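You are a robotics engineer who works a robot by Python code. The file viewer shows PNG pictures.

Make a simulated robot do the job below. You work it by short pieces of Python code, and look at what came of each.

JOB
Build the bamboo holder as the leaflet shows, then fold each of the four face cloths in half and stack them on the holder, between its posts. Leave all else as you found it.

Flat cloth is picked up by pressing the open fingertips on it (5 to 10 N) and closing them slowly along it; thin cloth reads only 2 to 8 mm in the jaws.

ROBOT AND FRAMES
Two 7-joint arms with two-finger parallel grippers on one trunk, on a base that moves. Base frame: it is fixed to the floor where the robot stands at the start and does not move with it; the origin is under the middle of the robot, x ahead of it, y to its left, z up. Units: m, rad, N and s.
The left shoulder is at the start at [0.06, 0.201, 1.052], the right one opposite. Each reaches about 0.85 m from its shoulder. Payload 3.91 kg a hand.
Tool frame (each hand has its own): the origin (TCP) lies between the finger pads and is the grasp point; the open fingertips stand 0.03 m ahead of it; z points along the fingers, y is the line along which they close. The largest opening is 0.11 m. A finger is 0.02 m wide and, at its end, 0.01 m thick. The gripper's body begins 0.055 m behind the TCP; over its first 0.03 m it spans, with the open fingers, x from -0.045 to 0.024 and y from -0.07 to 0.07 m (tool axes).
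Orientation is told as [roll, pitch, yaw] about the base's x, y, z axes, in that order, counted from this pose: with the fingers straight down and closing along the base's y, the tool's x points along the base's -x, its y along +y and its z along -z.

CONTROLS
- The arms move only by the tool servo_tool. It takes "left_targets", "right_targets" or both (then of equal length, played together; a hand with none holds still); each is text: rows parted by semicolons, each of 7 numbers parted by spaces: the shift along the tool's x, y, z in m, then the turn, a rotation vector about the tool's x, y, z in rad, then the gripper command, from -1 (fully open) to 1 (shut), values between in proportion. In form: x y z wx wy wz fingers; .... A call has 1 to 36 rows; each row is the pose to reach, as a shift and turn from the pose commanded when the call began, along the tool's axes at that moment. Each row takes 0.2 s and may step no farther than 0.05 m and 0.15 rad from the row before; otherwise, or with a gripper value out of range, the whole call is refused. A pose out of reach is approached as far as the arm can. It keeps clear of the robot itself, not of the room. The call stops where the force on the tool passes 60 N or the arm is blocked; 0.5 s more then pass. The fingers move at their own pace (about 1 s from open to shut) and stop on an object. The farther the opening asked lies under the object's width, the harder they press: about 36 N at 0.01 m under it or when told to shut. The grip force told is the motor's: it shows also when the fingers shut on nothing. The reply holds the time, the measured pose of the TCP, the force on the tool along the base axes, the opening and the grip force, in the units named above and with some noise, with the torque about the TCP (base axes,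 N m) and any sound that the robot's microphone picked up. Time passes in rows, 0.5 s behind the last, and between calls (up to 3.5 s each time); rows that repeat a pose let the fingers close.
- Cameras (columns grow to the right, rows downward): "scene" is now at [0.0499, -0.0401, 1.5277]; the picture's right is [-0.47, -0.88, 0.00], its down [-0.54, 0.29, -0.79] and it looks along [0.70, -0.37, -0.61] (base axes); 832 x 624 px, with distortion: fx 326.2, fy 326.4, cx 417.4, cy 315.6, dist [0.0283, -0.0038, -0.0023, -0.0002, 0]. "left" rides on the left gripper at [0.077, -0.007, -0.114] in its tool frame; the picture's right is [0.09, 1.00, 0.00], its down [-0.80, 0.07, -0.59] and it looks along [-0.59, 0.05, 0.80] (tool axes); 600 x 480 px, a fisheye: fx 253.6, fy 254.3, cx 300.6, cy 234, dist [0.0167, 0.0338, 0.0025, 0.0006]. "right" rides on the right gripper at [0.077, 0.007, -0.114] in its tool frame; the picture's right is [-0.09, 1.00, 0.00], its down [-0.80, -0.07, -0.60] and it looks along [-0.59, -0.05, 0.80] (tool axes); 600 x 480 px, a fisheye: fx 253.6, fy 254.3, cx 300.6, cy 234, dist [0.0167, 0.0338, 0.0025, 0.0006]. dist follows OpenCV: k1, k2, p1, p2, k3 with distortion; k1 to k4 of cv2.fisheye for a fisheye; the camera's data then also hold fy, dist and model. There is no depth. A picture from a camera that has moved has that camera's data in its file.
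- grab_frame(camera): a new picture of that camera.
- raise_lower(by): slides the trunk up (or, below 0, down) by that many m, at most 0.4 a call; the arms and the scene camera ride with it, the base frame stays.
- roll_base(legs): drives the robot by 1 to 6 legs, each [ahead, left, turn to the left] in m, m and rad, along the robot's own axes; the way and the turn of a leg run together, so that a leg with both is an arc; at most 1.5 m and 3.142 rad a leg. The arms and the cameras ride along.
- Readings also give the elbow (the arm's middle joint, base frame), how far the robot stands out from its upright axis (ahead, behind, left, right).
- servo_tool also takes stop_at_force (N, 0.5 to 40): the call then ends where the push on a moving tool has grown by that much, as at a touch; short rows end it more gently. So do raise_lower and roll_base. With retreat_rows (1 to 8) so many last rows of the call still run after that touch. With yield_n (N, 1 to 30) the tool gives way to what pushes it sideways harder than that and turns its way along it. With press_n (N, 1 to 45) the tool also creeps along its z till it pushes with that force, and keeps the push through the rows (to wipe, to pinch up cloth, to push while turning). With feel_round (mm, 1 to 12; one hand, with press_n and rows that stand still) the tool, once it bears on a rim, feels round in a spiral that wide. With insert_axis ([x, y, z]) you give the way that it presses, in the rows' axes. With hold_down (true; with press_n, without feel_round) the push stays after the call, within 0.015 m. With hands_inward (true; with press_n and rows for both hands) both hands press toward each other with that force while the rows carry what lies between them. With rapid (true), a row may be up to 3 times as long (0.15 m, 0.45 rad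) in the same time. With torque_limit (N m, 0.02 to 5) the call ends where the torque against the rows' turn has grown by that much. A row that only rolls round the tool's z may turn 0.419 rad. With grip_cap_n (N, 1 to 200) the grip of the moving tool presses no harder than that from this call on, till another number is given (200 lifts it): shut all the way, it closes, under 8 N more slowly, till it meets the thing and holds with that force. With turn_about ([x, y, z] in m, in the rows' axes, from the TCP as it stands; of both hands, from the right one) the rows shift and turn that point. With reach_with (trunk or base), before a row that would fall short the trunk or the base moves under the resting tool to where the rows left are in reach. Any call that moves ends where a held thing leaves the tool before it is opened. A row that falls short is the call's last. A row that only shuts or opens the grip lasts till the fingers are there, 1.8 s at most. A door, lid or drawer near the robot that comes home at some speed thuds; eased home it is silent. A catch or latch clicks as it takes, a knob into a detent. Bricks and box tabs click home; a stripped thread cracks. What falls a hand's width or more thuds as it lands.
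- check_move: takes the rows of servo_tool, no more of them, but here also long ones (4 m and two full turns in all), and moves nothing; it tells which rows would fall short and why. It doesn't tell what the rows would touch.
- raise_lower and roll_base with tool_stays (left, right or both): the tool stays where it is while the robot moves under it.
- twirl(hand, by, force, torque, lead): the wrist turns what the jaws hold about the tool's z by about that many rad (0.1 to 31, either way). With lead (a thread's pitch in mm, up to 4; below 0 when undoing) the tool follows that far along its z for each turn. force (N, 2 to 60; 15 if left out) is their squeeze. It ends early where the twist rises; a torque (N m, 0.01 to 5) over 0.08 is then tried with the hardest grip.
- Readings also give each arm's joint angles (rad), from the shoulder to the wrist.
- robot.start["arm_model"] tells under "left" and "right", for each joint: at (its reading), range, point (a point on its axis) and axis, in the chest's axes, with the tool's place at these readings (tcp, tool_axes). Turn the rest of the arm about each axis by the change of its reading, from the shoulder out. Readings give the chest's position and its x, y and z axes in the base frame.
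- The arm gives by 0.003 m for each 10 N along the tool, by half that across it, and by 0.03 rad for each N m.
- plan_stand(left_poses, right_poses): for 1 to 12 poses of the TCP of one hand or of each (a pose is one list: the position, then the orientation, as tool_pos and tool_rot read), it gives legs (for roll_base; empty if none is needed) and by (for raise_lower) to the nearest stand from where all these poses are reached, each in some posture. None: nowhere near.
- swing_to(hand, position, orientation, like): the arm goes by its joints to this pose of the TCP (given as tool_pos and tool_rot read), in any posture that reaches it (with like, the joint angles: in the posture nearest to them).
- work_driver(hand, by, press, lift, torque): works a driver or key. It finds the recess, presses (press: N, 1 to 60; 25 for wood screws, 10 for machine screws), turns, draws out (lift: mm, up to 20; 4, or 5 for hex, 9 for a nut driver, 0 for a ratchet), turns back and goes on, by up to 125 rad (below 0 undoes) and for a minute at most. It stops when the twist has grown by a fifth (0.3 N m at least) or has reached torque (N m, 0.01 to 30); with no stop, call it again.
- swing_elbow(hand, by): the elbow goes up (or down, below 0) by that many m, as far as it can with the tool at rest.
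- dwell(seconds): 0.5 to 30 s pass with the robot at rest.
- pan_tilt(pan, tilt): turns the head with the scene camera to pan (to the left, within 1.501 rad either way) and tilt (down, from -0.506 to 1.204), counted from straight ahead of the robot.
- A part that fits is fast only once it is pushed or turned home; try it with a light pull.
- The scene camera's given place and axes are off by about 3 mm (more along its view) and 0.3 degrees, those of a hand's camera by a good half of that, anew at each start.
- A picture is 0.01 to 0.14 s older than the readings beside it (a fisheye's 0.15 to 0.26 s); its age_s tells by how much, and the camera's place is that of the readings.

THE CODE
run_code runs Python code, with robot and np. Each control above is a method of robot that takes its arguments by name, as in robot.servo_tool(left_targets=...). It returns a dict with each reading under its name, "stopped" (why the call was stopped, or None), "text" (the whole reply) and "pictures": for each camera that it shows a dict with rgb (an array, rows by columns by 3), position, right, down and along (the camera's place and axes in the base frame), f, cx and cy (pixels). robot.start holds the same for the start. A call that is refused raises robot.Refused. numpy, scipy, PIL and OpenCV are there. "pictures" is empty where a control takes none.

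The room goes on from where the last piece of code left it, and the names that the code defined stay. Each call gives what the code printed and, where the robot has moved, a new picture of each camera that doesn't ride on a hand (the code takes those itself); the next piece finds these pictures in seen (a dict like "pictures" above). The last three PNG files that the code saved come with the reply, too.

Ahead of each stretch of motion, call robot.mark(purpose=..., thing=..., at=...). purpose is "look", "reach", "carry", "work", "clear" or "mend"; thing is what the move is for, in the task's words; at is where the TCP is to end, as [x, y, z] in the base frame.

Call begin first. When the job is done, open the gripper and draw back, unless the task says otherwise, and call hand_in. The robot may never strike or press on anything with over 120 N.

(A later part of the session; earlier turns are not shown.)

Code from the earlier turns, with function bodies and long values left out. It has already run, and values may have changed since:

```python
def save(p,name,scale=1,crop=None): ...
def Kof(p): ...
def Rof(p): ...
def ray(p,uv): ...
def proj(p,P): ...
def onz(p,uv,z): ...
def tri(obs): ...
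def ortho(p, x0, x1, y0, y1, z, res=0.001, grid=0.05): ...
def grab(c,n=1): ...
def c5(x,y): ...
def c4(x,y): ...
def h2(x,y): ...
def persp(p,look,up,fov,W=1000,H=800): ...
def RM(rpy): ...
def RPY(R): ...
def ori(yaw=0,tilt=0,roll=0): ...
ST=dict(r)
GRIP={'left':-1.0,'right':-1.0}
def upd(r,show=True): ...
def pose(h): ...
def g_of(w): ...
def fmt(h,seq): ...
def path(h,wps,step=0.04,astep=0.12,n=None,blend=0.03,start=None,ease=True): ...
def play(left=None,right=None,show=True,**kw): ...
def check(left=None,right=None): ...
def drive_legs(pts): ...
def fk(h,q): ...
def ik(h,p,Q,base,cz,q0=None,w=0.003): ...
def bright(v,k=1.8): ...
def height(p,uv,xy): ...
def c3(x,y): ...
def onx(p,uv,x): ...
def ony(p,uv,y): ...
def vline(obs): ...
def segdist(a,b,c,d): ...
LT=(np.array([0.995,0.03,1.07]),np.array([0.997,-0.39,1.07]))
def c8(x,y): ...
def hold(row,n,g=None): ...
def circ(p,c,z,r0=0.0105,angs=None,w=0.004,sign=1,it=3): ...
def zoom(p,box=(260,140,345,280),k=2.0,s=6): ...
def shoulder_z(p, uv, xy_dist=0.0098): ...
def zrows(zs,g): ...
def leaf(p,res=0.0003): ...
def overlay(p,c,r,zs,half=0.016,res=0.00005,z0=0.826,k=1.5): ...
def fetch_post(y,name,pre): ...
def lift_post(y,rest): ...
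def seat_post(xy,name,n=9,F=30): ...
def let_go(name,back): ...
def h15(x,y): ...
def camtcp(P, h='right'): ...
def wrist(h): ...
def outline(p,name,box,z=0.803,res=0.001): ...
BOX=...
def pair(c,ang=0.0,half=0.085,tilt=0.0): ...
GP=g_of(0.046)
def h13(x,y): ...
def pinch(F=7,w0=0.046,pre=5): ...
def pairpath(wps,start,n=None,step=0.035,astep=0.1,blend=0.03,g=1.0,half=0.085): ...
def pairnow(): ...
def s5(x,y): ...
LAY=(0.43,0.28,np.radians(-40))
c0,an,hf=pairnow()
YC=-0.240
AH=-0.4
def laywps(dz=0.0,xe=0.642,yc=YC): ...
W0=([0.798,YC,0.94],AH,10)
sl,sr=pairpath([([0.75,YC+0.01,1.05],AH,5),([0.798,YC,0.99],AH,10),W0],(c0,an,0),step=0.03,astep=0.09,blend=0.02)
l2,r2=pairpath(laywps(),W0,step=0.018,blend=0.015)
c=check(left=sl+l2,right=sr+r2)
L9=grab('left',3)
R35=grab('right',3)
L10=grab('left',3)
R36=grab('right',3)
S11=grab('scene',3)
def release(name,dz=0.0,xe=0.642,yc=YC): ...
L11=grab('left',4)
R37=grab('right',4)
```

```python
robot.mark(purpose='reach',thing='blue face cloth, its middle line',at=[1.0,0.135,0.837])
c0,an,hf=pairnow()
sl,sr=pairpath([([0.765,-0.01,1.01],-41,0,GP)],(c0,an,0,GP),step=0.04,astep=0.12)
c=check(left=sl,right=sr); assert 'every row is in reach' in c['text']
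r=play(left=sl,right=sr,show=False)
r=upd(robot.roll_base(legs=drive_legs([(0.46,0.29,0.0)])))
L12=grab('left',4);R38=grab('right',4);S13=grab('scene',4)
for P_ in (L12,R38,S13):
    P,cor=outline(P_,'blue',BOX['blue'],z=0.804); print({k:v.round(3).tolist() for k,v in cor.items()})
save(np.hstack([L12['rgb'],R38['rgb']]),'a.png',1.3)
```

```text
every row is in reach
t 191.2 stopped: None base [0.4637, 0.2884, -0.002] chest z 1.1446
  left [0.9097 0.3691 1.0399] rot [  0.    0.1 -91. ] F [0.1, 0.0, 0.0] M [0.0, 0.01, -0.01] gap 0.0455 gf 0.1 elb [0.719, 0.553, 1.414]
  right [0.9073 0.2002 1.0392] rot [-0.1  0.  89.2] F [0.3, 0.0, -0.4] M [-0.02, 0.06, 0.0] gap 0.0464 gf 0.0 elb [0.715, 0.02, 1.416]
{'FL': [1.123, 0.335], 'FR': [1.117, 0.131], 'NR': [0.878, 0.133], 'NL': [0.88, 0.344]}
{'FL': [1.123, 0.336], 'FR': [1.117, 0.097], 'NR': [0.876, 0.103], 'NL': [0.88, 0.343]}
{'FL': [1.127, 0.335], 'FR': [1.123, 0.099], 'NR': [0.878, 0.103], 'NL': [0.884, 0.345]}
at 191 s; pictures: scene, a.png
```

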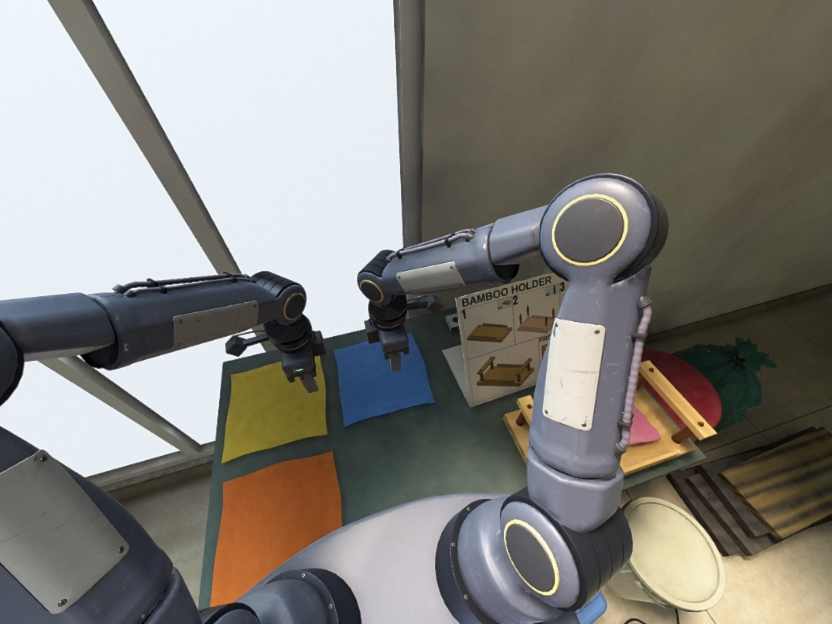

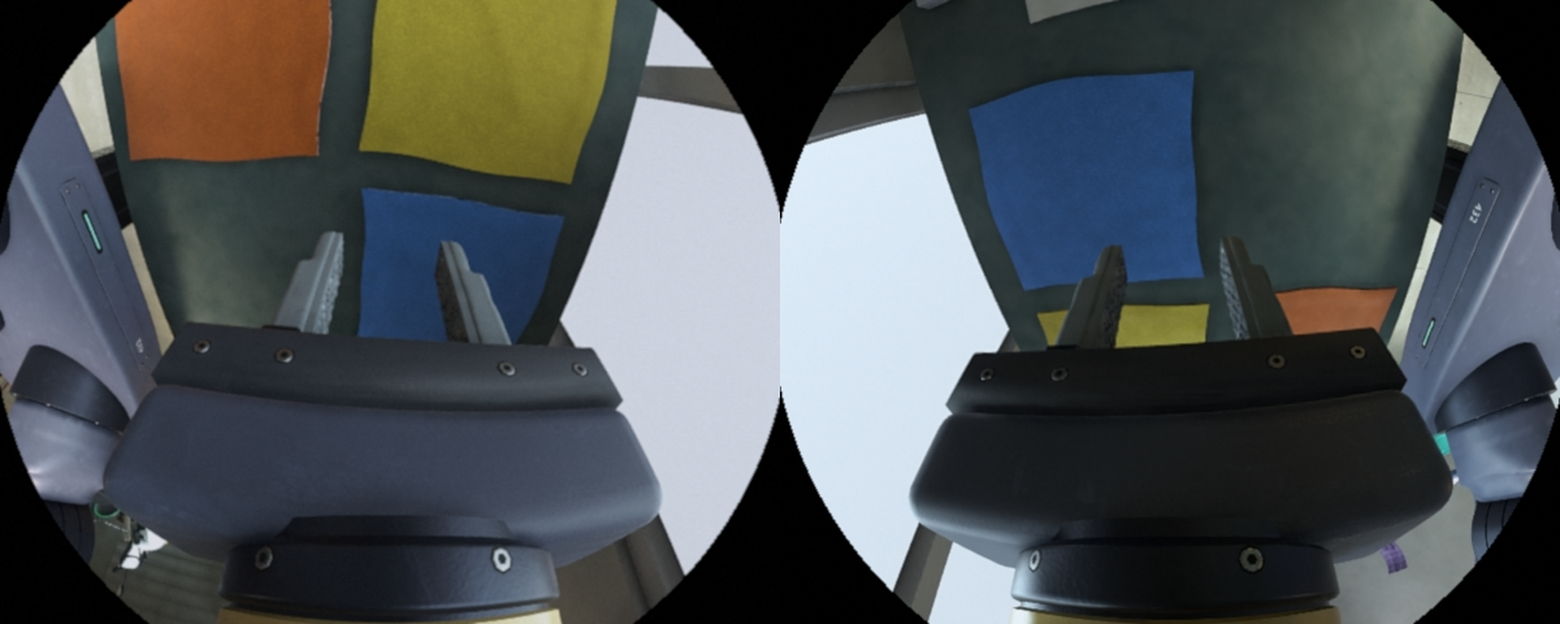

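```python
def approach(cx,cy,ang,via):
    c0,an,hf=pairnow()
    sl,sr=pairpath(via+[([cx,cy,0.826],ang,0,GP)],(c0,an,0,GP),step=0.035,blend=0.015)
    for z in (0.814,0.808,0.8065):
        a,b=pairpath([([cx,cy,z],ang,0,GP)],([cx,cy,z],ang,0,GP),n=1); sl+=a; sr+=b
    c=check(left=sl,right=sr); assert 'every row is in reach' in c['text']
    return play(left=sl,right=sr)
def pinch2(name):
    robot.mark(purpose='work',thing=name+', pinched on its middle line',at=(pose('right')[0]-[0,0,0.003]).tolist())
    gs=[GP]*4+[g_of(0.036),g_of(0.026),g_of(0.016),1.0,1.0]
    t='; '.join('0 0 0 0 0 0 %.3f'%g for g in gs)
    r=upd(robot.servo_tool(left_targets=t,right_targets=t,press_n=7)); GRIP['left']=GRIP['right']=1.0
    if r['stopped'] and 'left the tool' in r['stopped']:
        w=min(r['left_finger_gap'],r['right_finger_gap'])
        gs=([g_of(w)]*3+([g_of((w+0.01)/2)] if w>0.02 else []) if w>0.012 else [])+[1.0,1.0]
        t='; '.join('0 0 0 0 0 0 %.3f'%g for g in gs)
        r=upd(robot.servo_tool(left_targets=t,right_targets=t,press_n=7))
    return r
r=approach(0.9995,0.220,-1.2,[([0.9995,0.265,0.875],-1.2,0,GP)])
print('clear',segdist(np.array(ST['right_elbow']),wrist('right'),*LT))
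r=pinch2('blue face cloth')
L13=grab('left',3);R39=grab('right',3); save(np.hstack([L13['rgb'],R39['rgb']]),'a.png',1.3)
```

```text
every row is in reach
t 193.7 stopped: None base [0.4637, 0.2884, -0.002] chest z 1.1446
  left [1.0018 0.3042 0.8364] rot [  0.    0.1 -91. ] F [0.1, 0.2, -0.1] M [-0.01, 0.01, -0.01] gap 0.0455 gf 0.2 elb [0.841, 0.464, 1.259]
  right [0.9976 0.1341 0.836 ] rot [ 0.2  0.  88.7] F [0.3, 0.1, -0.2] M [-0.02, 0.04, 0.01] gap 0.0464 gf 0.0 elb [0.827, 0.021, 1.279]
  >> left joints allow a turn about the tool's z of: [2.443, -4.712]
  >> right joints allow a turn about the tool's z of: [5.061, -2.269]
clear 0.08910405871148798
t 201.3 stopped: None base [0.4637, 0.2884, -0.002] chest z 1.1447
  left [1.0025 0.3037 0.8342] rot [  0.1   0.1 -91.4] F [0.7, 0.3, 7.8] M [0.02, 0.0, -0.02] gap 0.007 gf 5.1 elb [0.842, 0.464, 1.257]
  right [0.9983 0.1349 0.8336] rot [-0.2 -0.1 88.6] F [1.5, 0.7, 6.4] M [-0.03, 0.03, -0.01] gap 0.0085 gf 4.6 elb [0.828, 0.022, 1.278]
  >> left joints allow a turn about the tool's z of: [2.443, -4.712]
  >> right joints allow a turn about the tool's z of: [5.061, -2.269]
at 201 s; pictures: scene, a.png
```

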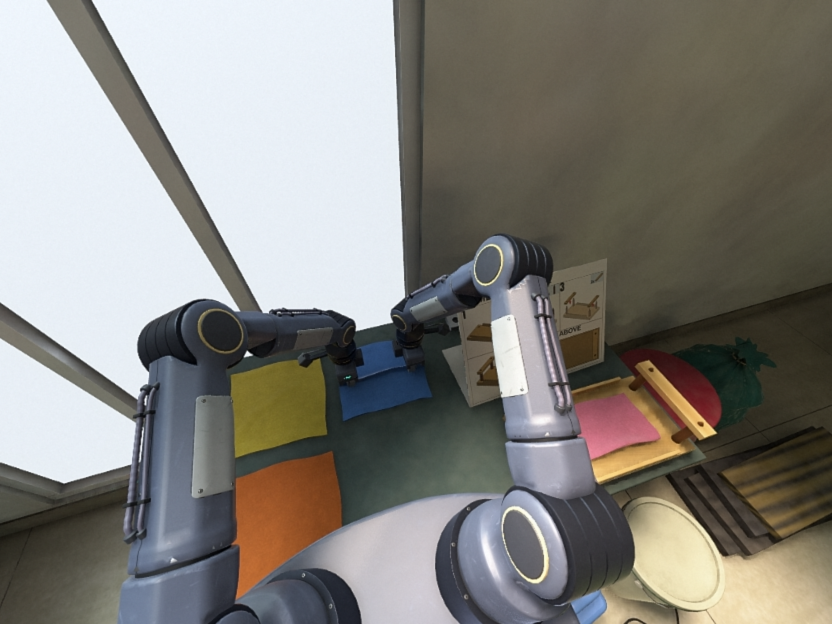

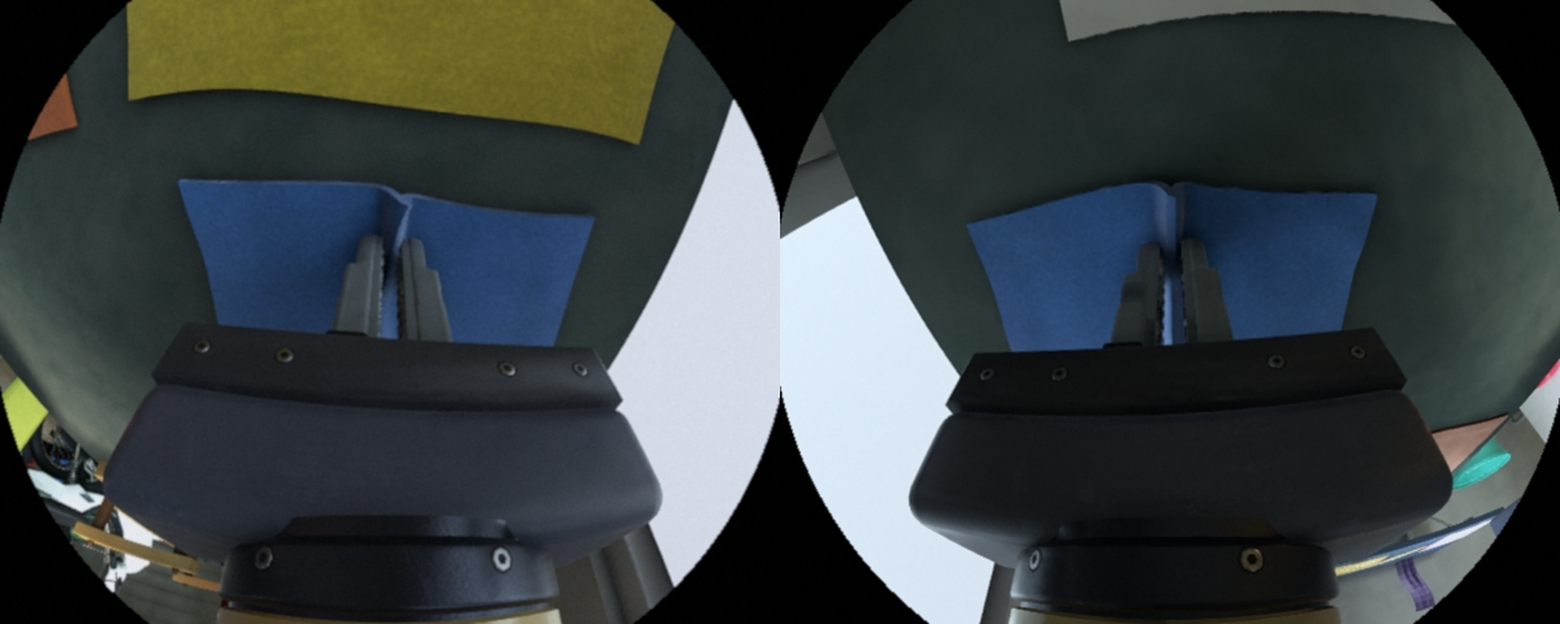

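```python
t=zrows([-0.002,-0.003,-0.003],1)
r=upd(robot.servo_tool(left_targets=t,right_targets=t))
```

```text
t 202.0 stopped: None base [0.4638, 0.2884, -0.002] chest z 1.1445
  left [1.0025 0.3037 0.8349] rot [  0.    0.1 -91.4] F [1.7, -0.2, 2.6] M [0.01, -0.07, -0.01] gap 0.0067 gf 3.9 elb [0.841, 0.464, 1.258]
  right [0.9983 0.1349 0.8341] rot [-0.1  0.  88.6] F [1.4, 0.0, 2.8] M [-0.04, 0.03, 0.0] gap 0.0083 gf 3.9 elb [0.827, 0.022, 1.278]
  >> left joints allow a turn about the tool's z of: [2.443, -4.712]
  >> right joints allow a turn about the tool's z of: [5.061, -2.269]
at 202 s; pictures: scene
```

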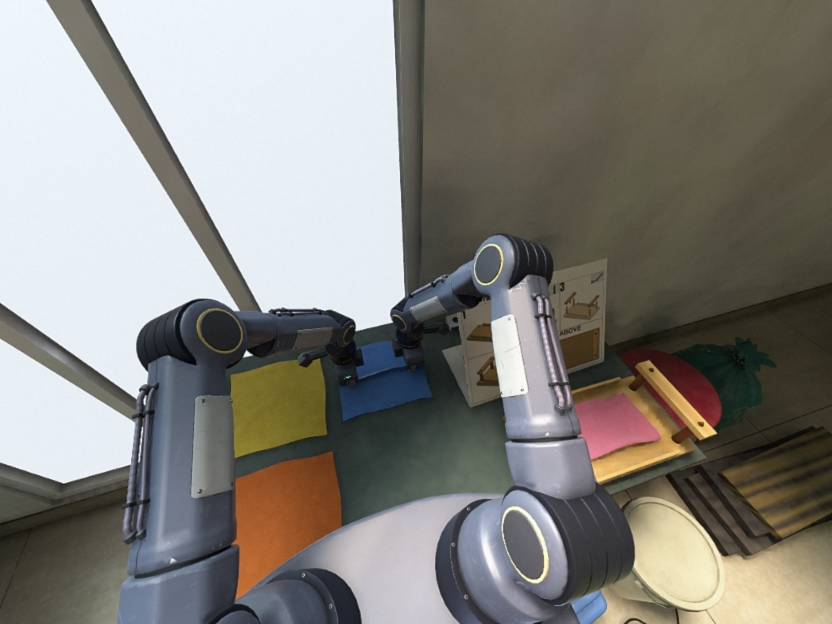

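```python
t=zrows([0,0,0],1)
r=upd(robot.servo_tool(left_targets=t,right_targets=t,grip_cap_n=30))
```

```text
t 202.7 stopped: None base [0.4638, 0.2884, -0.002] chest z 1.1446
  left [1.002  0.3039 0.8351] rot [  0.1   0.1 -91.4] F [2.0, -0.8, 2.0] M [0.0, -0.04, -0.02] gap 0.0045 gf 25.1 elb [0.841, 0.464, 1.259]
  right [0.9978 0.1347 0.8345] rot [-0.1 -0.1 88.6] F [1.6, 0.8, 1.8] M [-0.01, 0.06, -0.02] gap 0.0043 gf 35.6 elb [0.827, 0.022, 1.279]
  >> left joints allow a turn about the tool's z of: [2.443, -4.712]
  >> right joints allow a turn about the tool's z of: [5.061, -2.269]
at 203 s; pictures: scene
```

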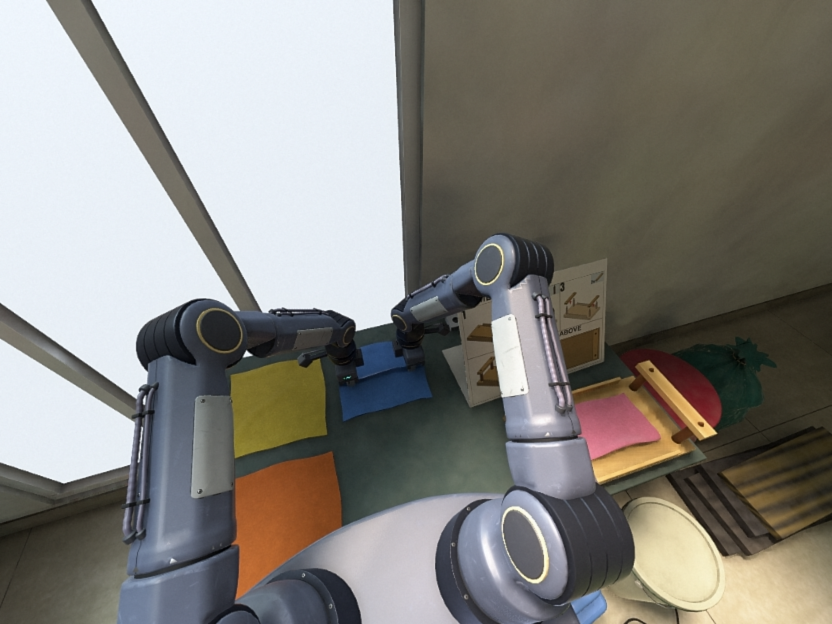

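```python
c0,an,hf=pairnow(); print(c0,an,hf)
robot.mark(purpose='work',thing='blue face cloth, folded in half by lifting its middle line',at=[0.885,0.16,1.08])
sl,sr=pairpath([([c0[0],c0[1]+0.003,0.835],an,0),([c0[0],c0[1]+0.027,0.88],an,0),([c0[0],c0[1]+0.032,0.93],an,0),([0.885,0.255,1.05],an,0)],(c0,an,0),step=0.025,blend=0.012)
c=check(left=sl,right=sr); assert 'every row is in reach' in c['text']
r=play(left=sl,right=sr)
L14=grab('left',3);R40=grab('right',3); save(np.hstack([L14['rgb'],R40['rgb']]),'a.png',1.3)
S14=grab('scene',3); save(S14,'b.png',5,(290,290,490,470))
```

```text
[1.     0.2194 0.8048] -1.4219316170331018 0.08462660933937381
every row is in reach
t 205.8 stopped: None base [0.4637, 0.2884, -0.002] chest z 1.1446
  left [0.8869 0.3408 1.0794] rot [  0.    0.1 -91.6] F [0.0, -1.7, -0.3] M [-0.03, 0.02, -0.04] gap 0.0041 gf 35.9 elb [0.697, 0.544, 1.43]
  right [0.8826 0.1701 1.0787] rot [-0.1 -0.2 88.6] F [0.7, 1.7, -0.6] M [0.01, 0.11, 0.0] gap 0.0043 gf 35.6 elb [0.6681, -0.001, 1.437]
  >> left joints allow a turn about the tool's z of: [2.618, -5.061]
  >> right joints allow a turn about the tool's z of: [5.236, -2.618]
at 206 s; pictures: scene, a.png, b.png
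```

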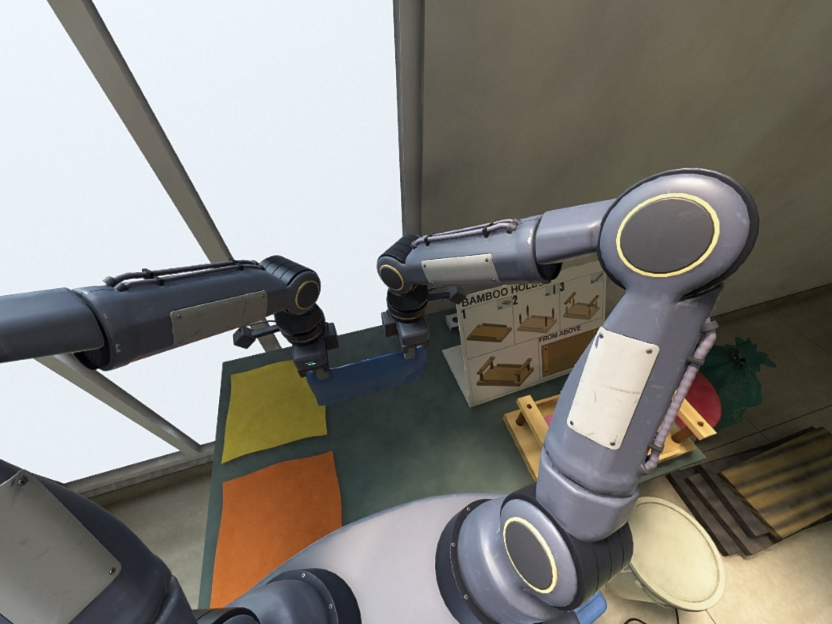

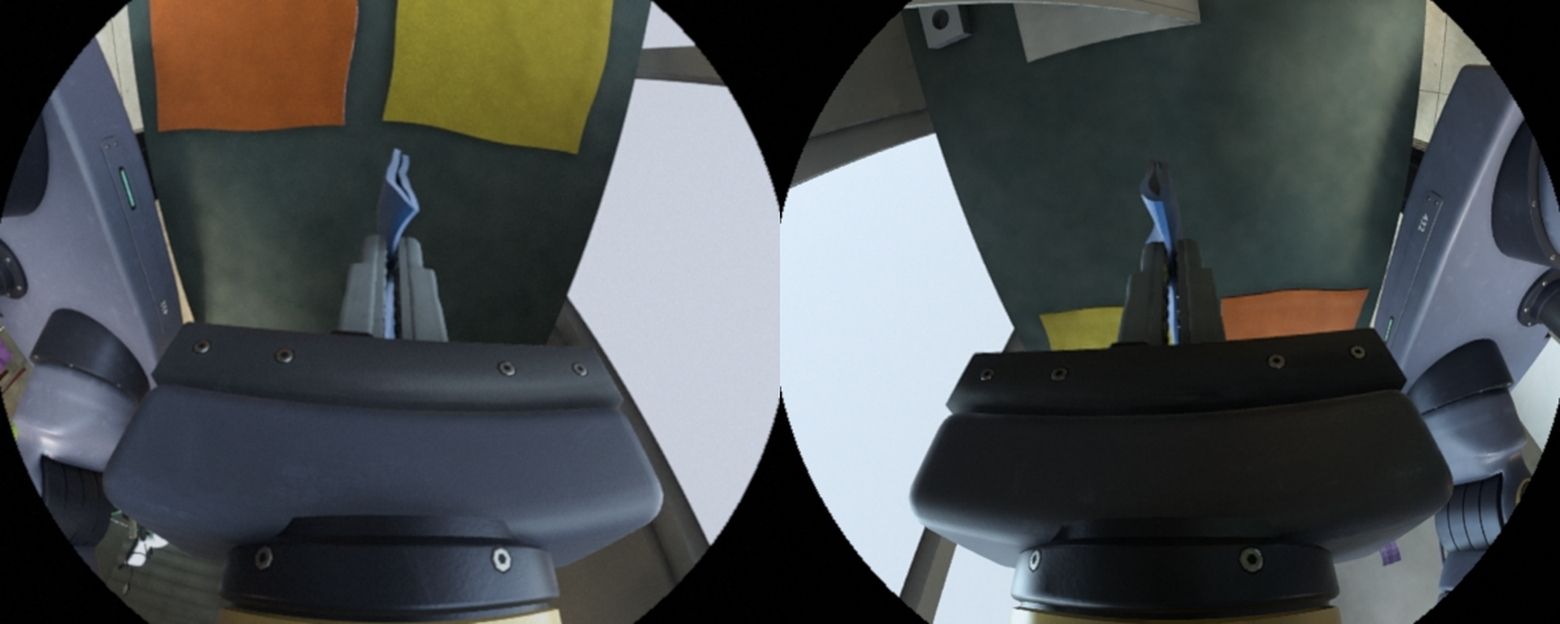

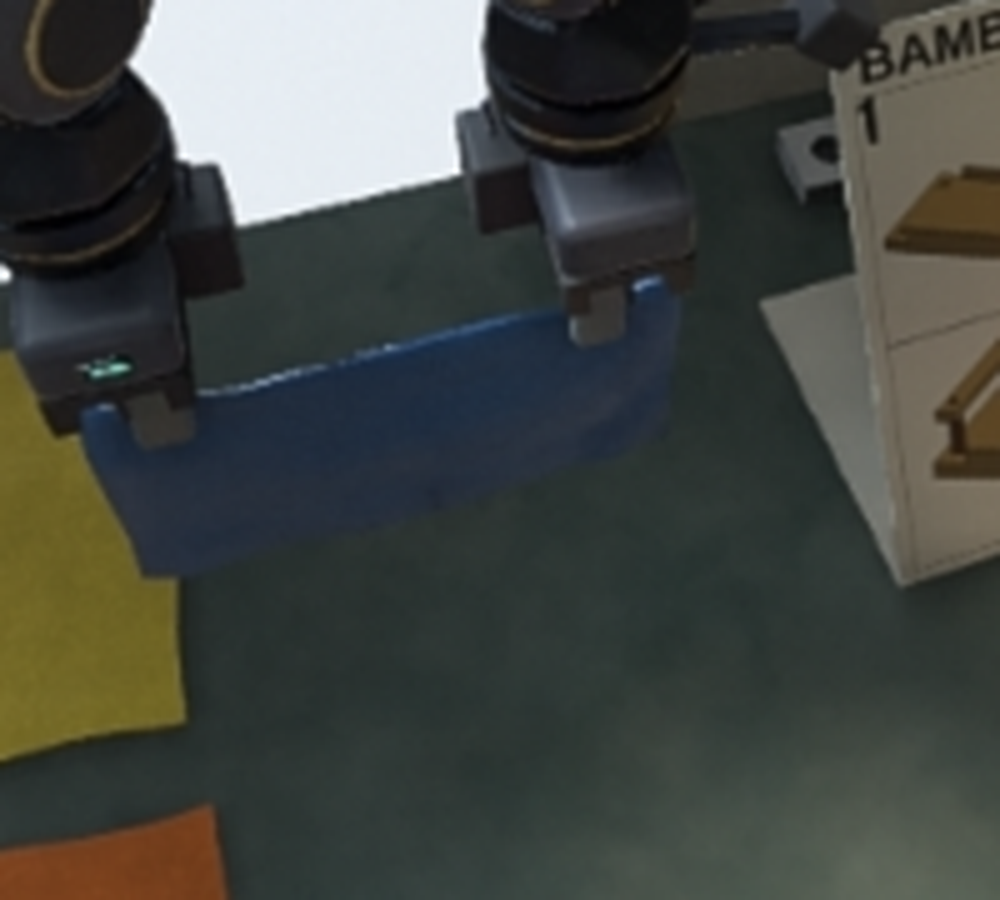

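```python
def lay(name,dz,yc,half=0.0847,xe=0.642):
    c0,an,hf=pairnow(); print(c0,an,hf)
    W=([0.80,yc,0.94],AH,10)
    sl,sr=pairpath([([0.75,yc+0.01,1.05],AH,5),([0.80,yc,0.99],AH,10),W],(c0,an,0),step=0.03,astep=0.09,blend=0.02,half=half)
    l2,r2=pairpath(laywps(dz,xe,yc),W,step=0.018,blend=0.015,half=half)
    robot.mark(purpose='carry',thing=name+', laid folded on the stack in the holder',at=r2[-1][0].tolist())
    c=check(left=sl+l2,right=sr+r2); assert 'every row is in reach' in c['text']
    return play(left=sl+l2,right=sr+r2)
robot.mark(purpose='carry',thing='blue face cloth, to the holder',at=[0.625,-0.321,0.872])
r=upd(robot.roll_base(legs=drive_legs([LAY])))
assert r['stopped'] is None and min(r['left_finger_gap'],r['right_finger_gap'])>0.003
r=lay('blue face cloth',0.009,-0.236)
L15=grab('left',3);R41=grab('right',3); save(np.hstack([bright(L15,1.4)['rgb'],bright(R41,1.4)['rgb']]),'a.png',1.3)
S15=grab('scene',3); save(bright(S15,1.3),'b.png',8,(390,280,510,390))
```

```text
t 208.3 stopped: None base [0.4307, 0.2763, -0.701] chest z 1.1447
  left [0.7872 0.0482 1.0794] rot [  -0.1   -0.1 -131.2] F [-1.0, -1.0, -0.1] M [-0.02, -0.03, 0.08] gap 0.0041 gf 35.7 elb [0.774, 0.326, 1.43]
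  right [ 0.675  -0.0797  1.079 ] rot [ 0.1  0.1 48.9] F [1.1, 0.7, -0.3] M [0.05, 0.05, 0.1] gap 0.0043 gf 36.1 elb [0.402, -0.074, 1.437]
[ 0.731  -0.0158  1.0492] -41.258759794718635 0.08506973417035663
every row is in reach
t 214.0 stopped: None base [0.4308, 0.2762, -0.699] chest z 1.1447
  left [ 0.6263 -0.1513  0.8722] rot [ 35.    0.  -90.2] F [0.3, -0.1, 0.1] M [0.0, 0.08, 0.0] gap 0.0041 gf 36.0 elb [0.55, 0.08, 1.251]
  right [ 0.6254 -0.3206  0.8726] rot [-35.    0.   89.7] F [0.7, 0.0, -0.4] M [0.01, 0.1, -0.01] gap 0.0041 gf 35.6 elb [0.288, -0.23, 1.246]
  >> left joints allow a turn about the tool's z of: [3.665, -2.618]
  >> right joints allow a turn about the tool's z of: [6.283, -0.873]
at 214 s; pictures: scene, a.png, b.png
```

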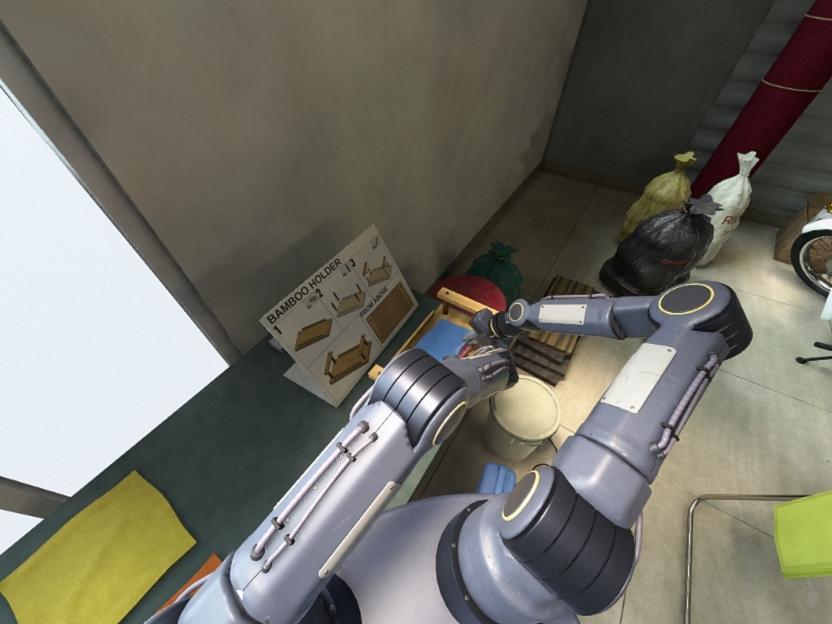

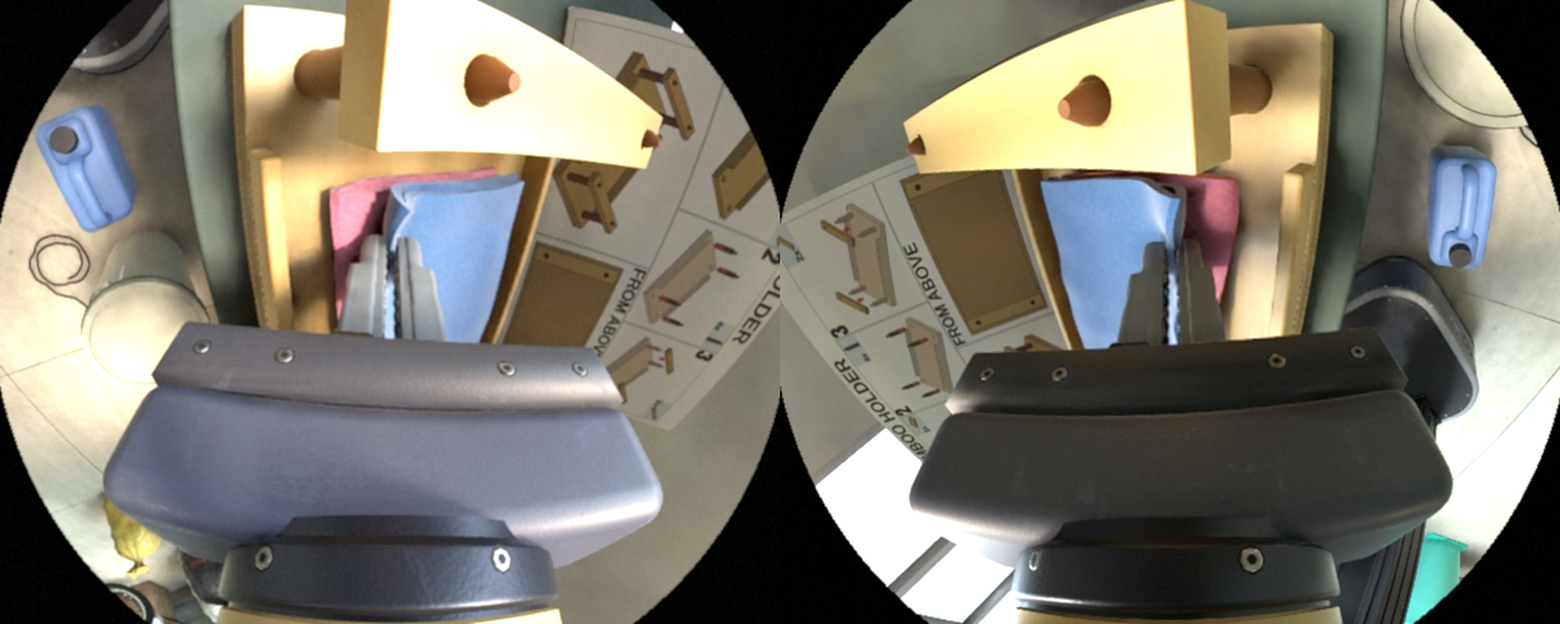

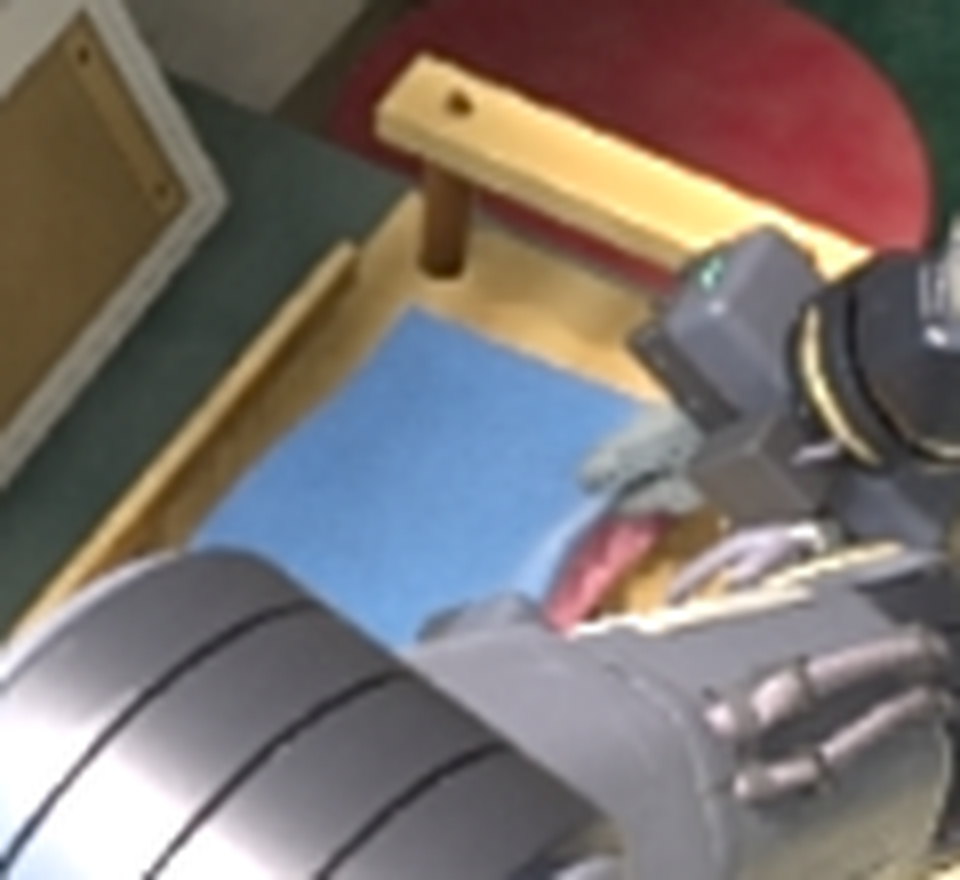

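```python
print('pink fold corners',onz(L15,[h13(331,188)],0.833),onz(R41,[h13(1238-780,178)],0.833))
print('pink far corner',onz(L15,[h13(495,169)],0.829))
print('blue far corners',onz(L15,[h13(522,182)],0.843),onz(R41,[h13(1042-780,181)],0.843))
print('before: pink far corner',onz(L10,[h13(521,174)],0.834))
save(np.hstack([ortho(P,0.56,0.82,-0.44,-0.03,0.836,0.0006,0.05) for P in (L15,R41)]),'b.png')
save(np.hstack([zoom(L15,(230,110,420,260),1.3,4),zoom(R41,(180,110,370,260),1.3,4)]),'a.png')
```

```text
pink fold corners [[ 0.6177 -0.116   0.833 ]] [[ 0.6132 -0.3587  0.833 ]]
pink far corner [[ 0.7363 -0.1137  0.829 ]]
blue far corners [[ 0.7503 -0.1186  0.843 ]] [[ 0.7477 -0.3525  0.843 ]]
before: pink far corner [[ 0.7449 -0.1163  0.834 ]]
at 214 s; pictures: b.png, a.png
```

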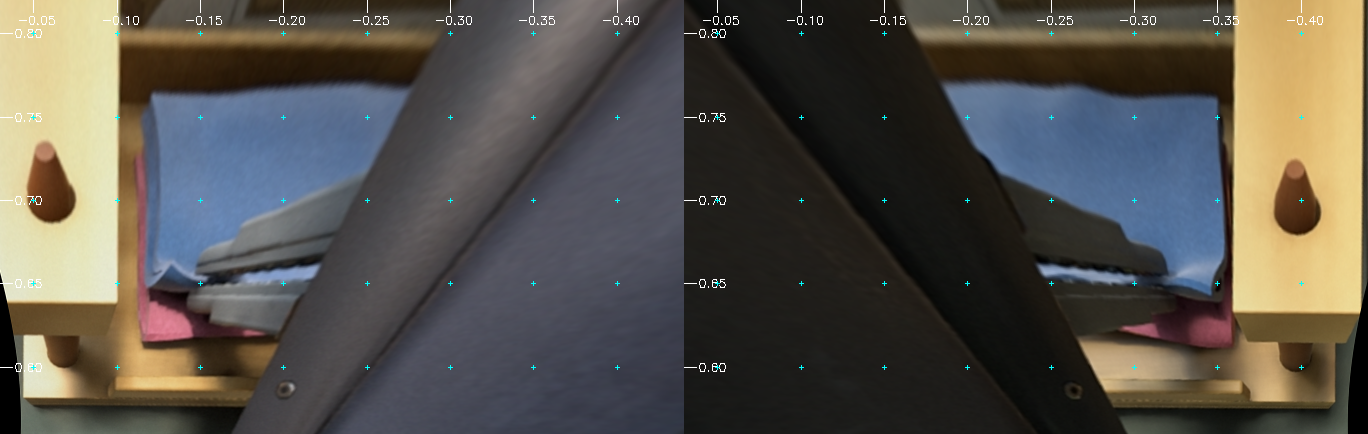

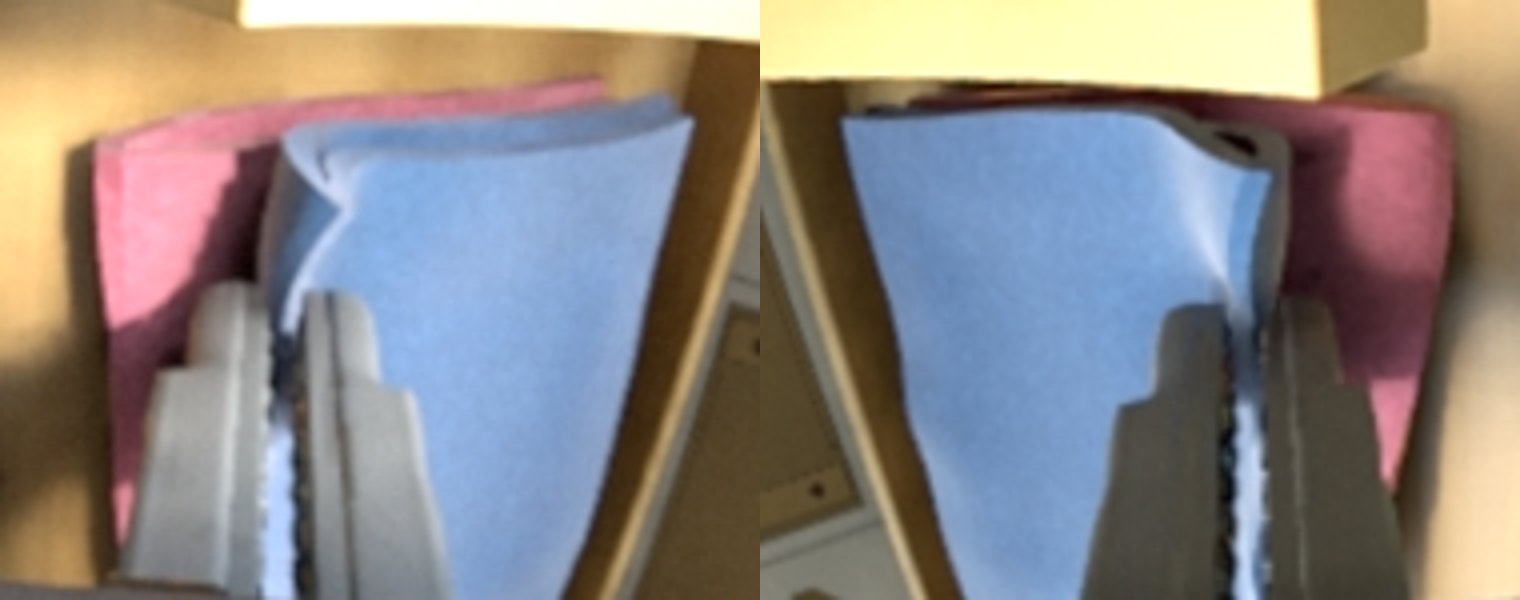

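```python
def release(name,dz,yc,xe=0.642,end=([0.755,-0.01,1.01],-41,0,GP)):
    GRL=g_of(0.02); z=0.839+dz
    robot.mark(purpose='clear',thing=name,at=pair(end[0],end[1])[1][0].tolist())
    w=[([xe,yc,z+0.004],AH,35,GRL),([xe,yc,z+0.005],AH,35,GRL)]
    L=[];R=[]
    for x in w:
        a,b=pairpath([x],x,n=1,half=0.0847); L+=a;R+=b
    a,b=pairpath([([xe-0.018,yc,z+0.035],AH,35,GRL),([xe,yc,z+0.10],AH,20,GP),([0.68,-0.21,1.0],-6,3,GP),end],w[-1],step=0.032,astep=0.11,blend=0.012)
    L+=a;R+=b
    c=check(left=L,right=R); assert 'every row is in reach' in c['text']
    return play(left=L,right=R)
r=release('blue face cloth',0.009,-0.236)
L16=grab('left',4);R42=grab('right',4);S16=grab('scene',4)
save(np.hstack([L16['rgb'],R42['rgb']]),'a.png',1.3)
save(np.hstack([ortho(bright(P,1.3),0.56,0.82,-0.44,-0.03,0.842,0.0006,0.05) for P in (S16,R42)]),'b.png')
```

```text
every row is in reach
t 218.2 stopped: None base [0.4308, 0.2762, -0.699] chest z 1.1447
  left [0.8117 0.0544 1.0401] rot [   0.1   -0.2 -131. ] F [-0.1, 0.0, 0.0] M [0.0, -0.02, 0.0] gap 0.0463 gf 0.1 elb [0.791, 0.317, 1.417]
  right [ 0.6994 -0.0742  1.0399] rot [-0.1 -0.1 49.1] F [0.5, 0.0, -0.3] M [0.0, 0.08, 0.0] gap 0.0463 gf 0.1 elb [0.437, -0.0911, 1.418]
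  >> left joints allow a turn about the tool's z of: [2.443, -5.061]
  >> right joints allow a turn about the tool's z of: [5.236, -2.618]
at 218 s; pictures: scene, a.png, b.png
```

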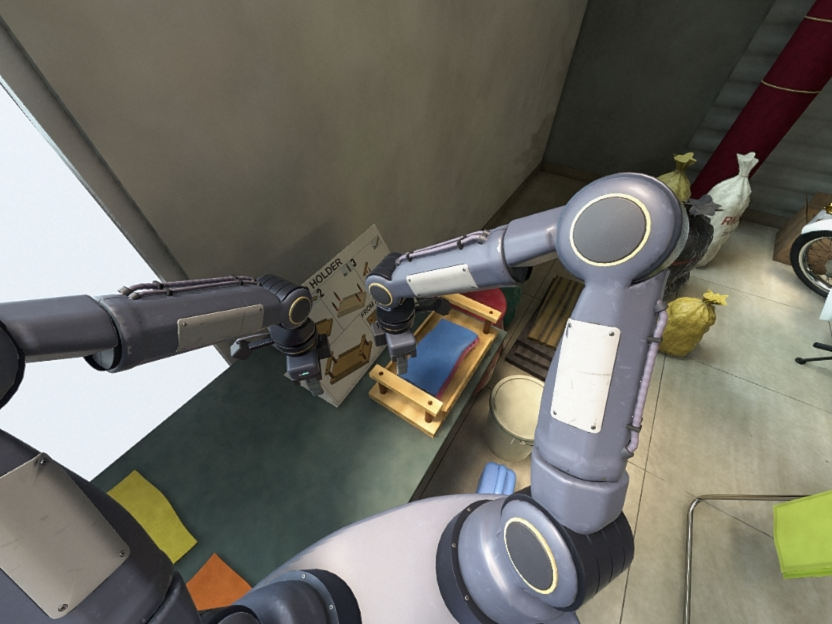

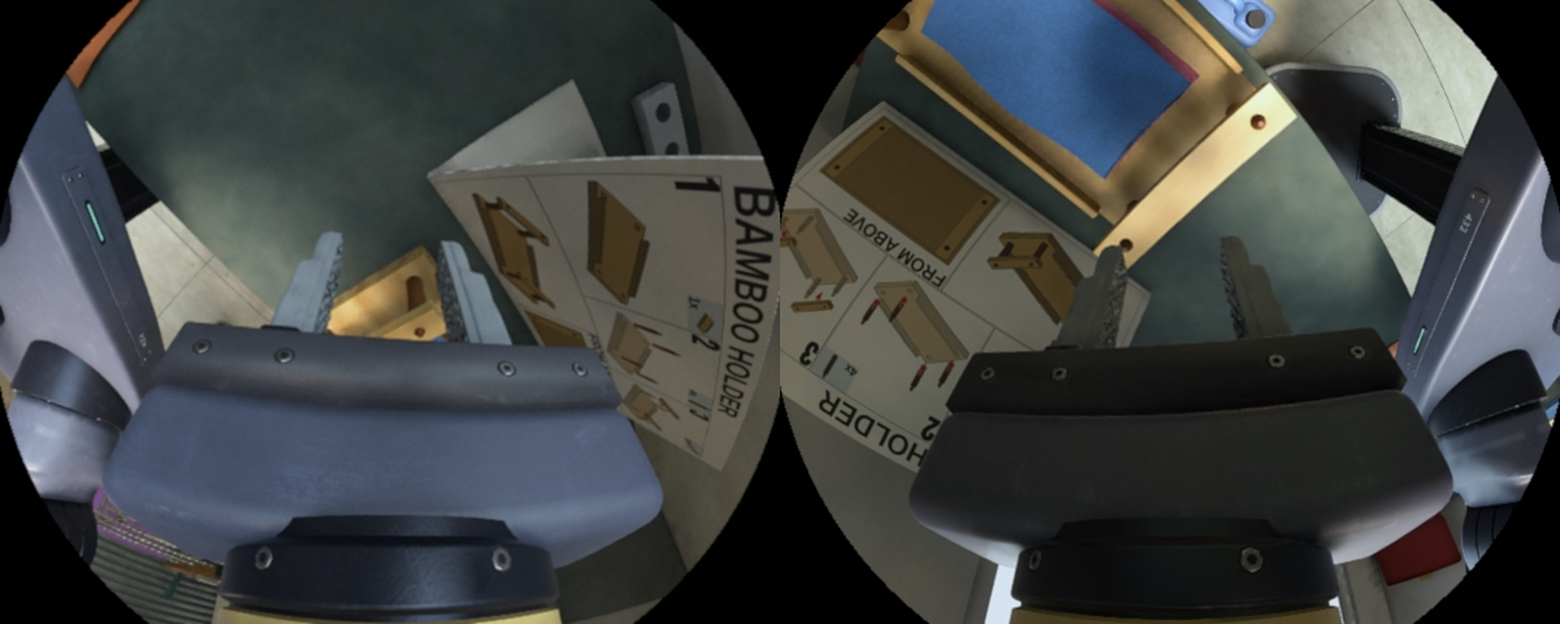

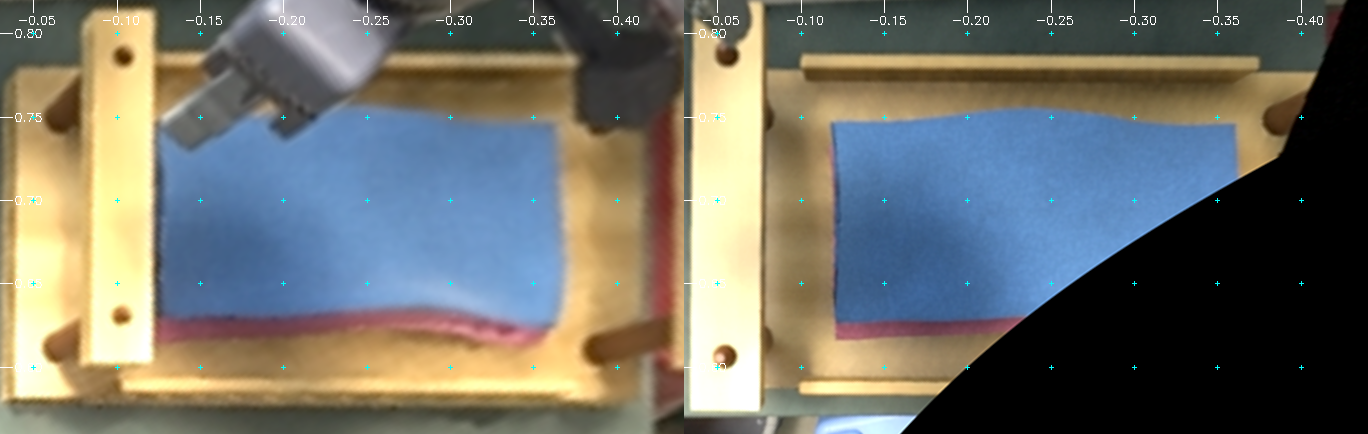

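```python
robot.mark(purpose='reach',thing='orange face cloth, its middle line',at=[0.712,0.417,0.837])
r=upd(robot.roll_base(legs=drive_legs([(0.29,0.48,0.0)])))
L17=grab('left',4);R43=grab('right',4);S17=grab('scene',4)
for P_ in (L17,R43,S17):
    P,cor=outline(P_,'orange',BOX['orange'],z=0.804); print({k:v.round(3).tolist() for k,v in cor.items()})
print('stack top corner',tri([(R42,h13(1104-780,177)),(L15,h13(522,182))]))
save(np.hstack([L17['rgb'],R43['rgb']]),'a.png',1.3)
save(bright(S16,1.3),'b.png',9,(395,300,500,410))
```

```text
t 220.8 stopped: None base [0.2941, 0.4859, -0.002] chest z 1.1447
  left [0.7289 0.5555 1.0403] rot [  0.   -0.1 -91.1] F [0.2, 0.2, -0.1] M [-0.04, 0.02, -0.01] gap 0.0463 gf 0.1 elb [0.544, 0.743, 1.417]
  right [0.7251 0.3848 1.04  ] rot [-0.2 -0.1 89. ] F [0.4, 0.3, -0.4] M [-0.05, 0.06, 0.0] gap 0.0463 gf 0.0 elb [0.535, 0.204, 1.418]
{'FL': [0.836, 0.616], 'FR': [0.808, 0.378], 'NR': [0.588, 0.387], 'NL': [0.594, 0.625]}
{'FL': [0.828, 0.615], 'FR': [0.829, 0.379], 'NR': [0.589, 0.387], 'NL': [0.601, 0.568]}
{'FL': [0.84, 0.616], 'FR': [0.833, 0.378], 'NR': [0.591, 0.385], 'NL': [0.596, 0.623]}
stack top corner (array([ 0.7448, -0.1183,  0.8461]), [array([0.4, 0.7]), array([-0.6,  1. ])])
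at 221 s; pictures: scene, a.png, b.png
```

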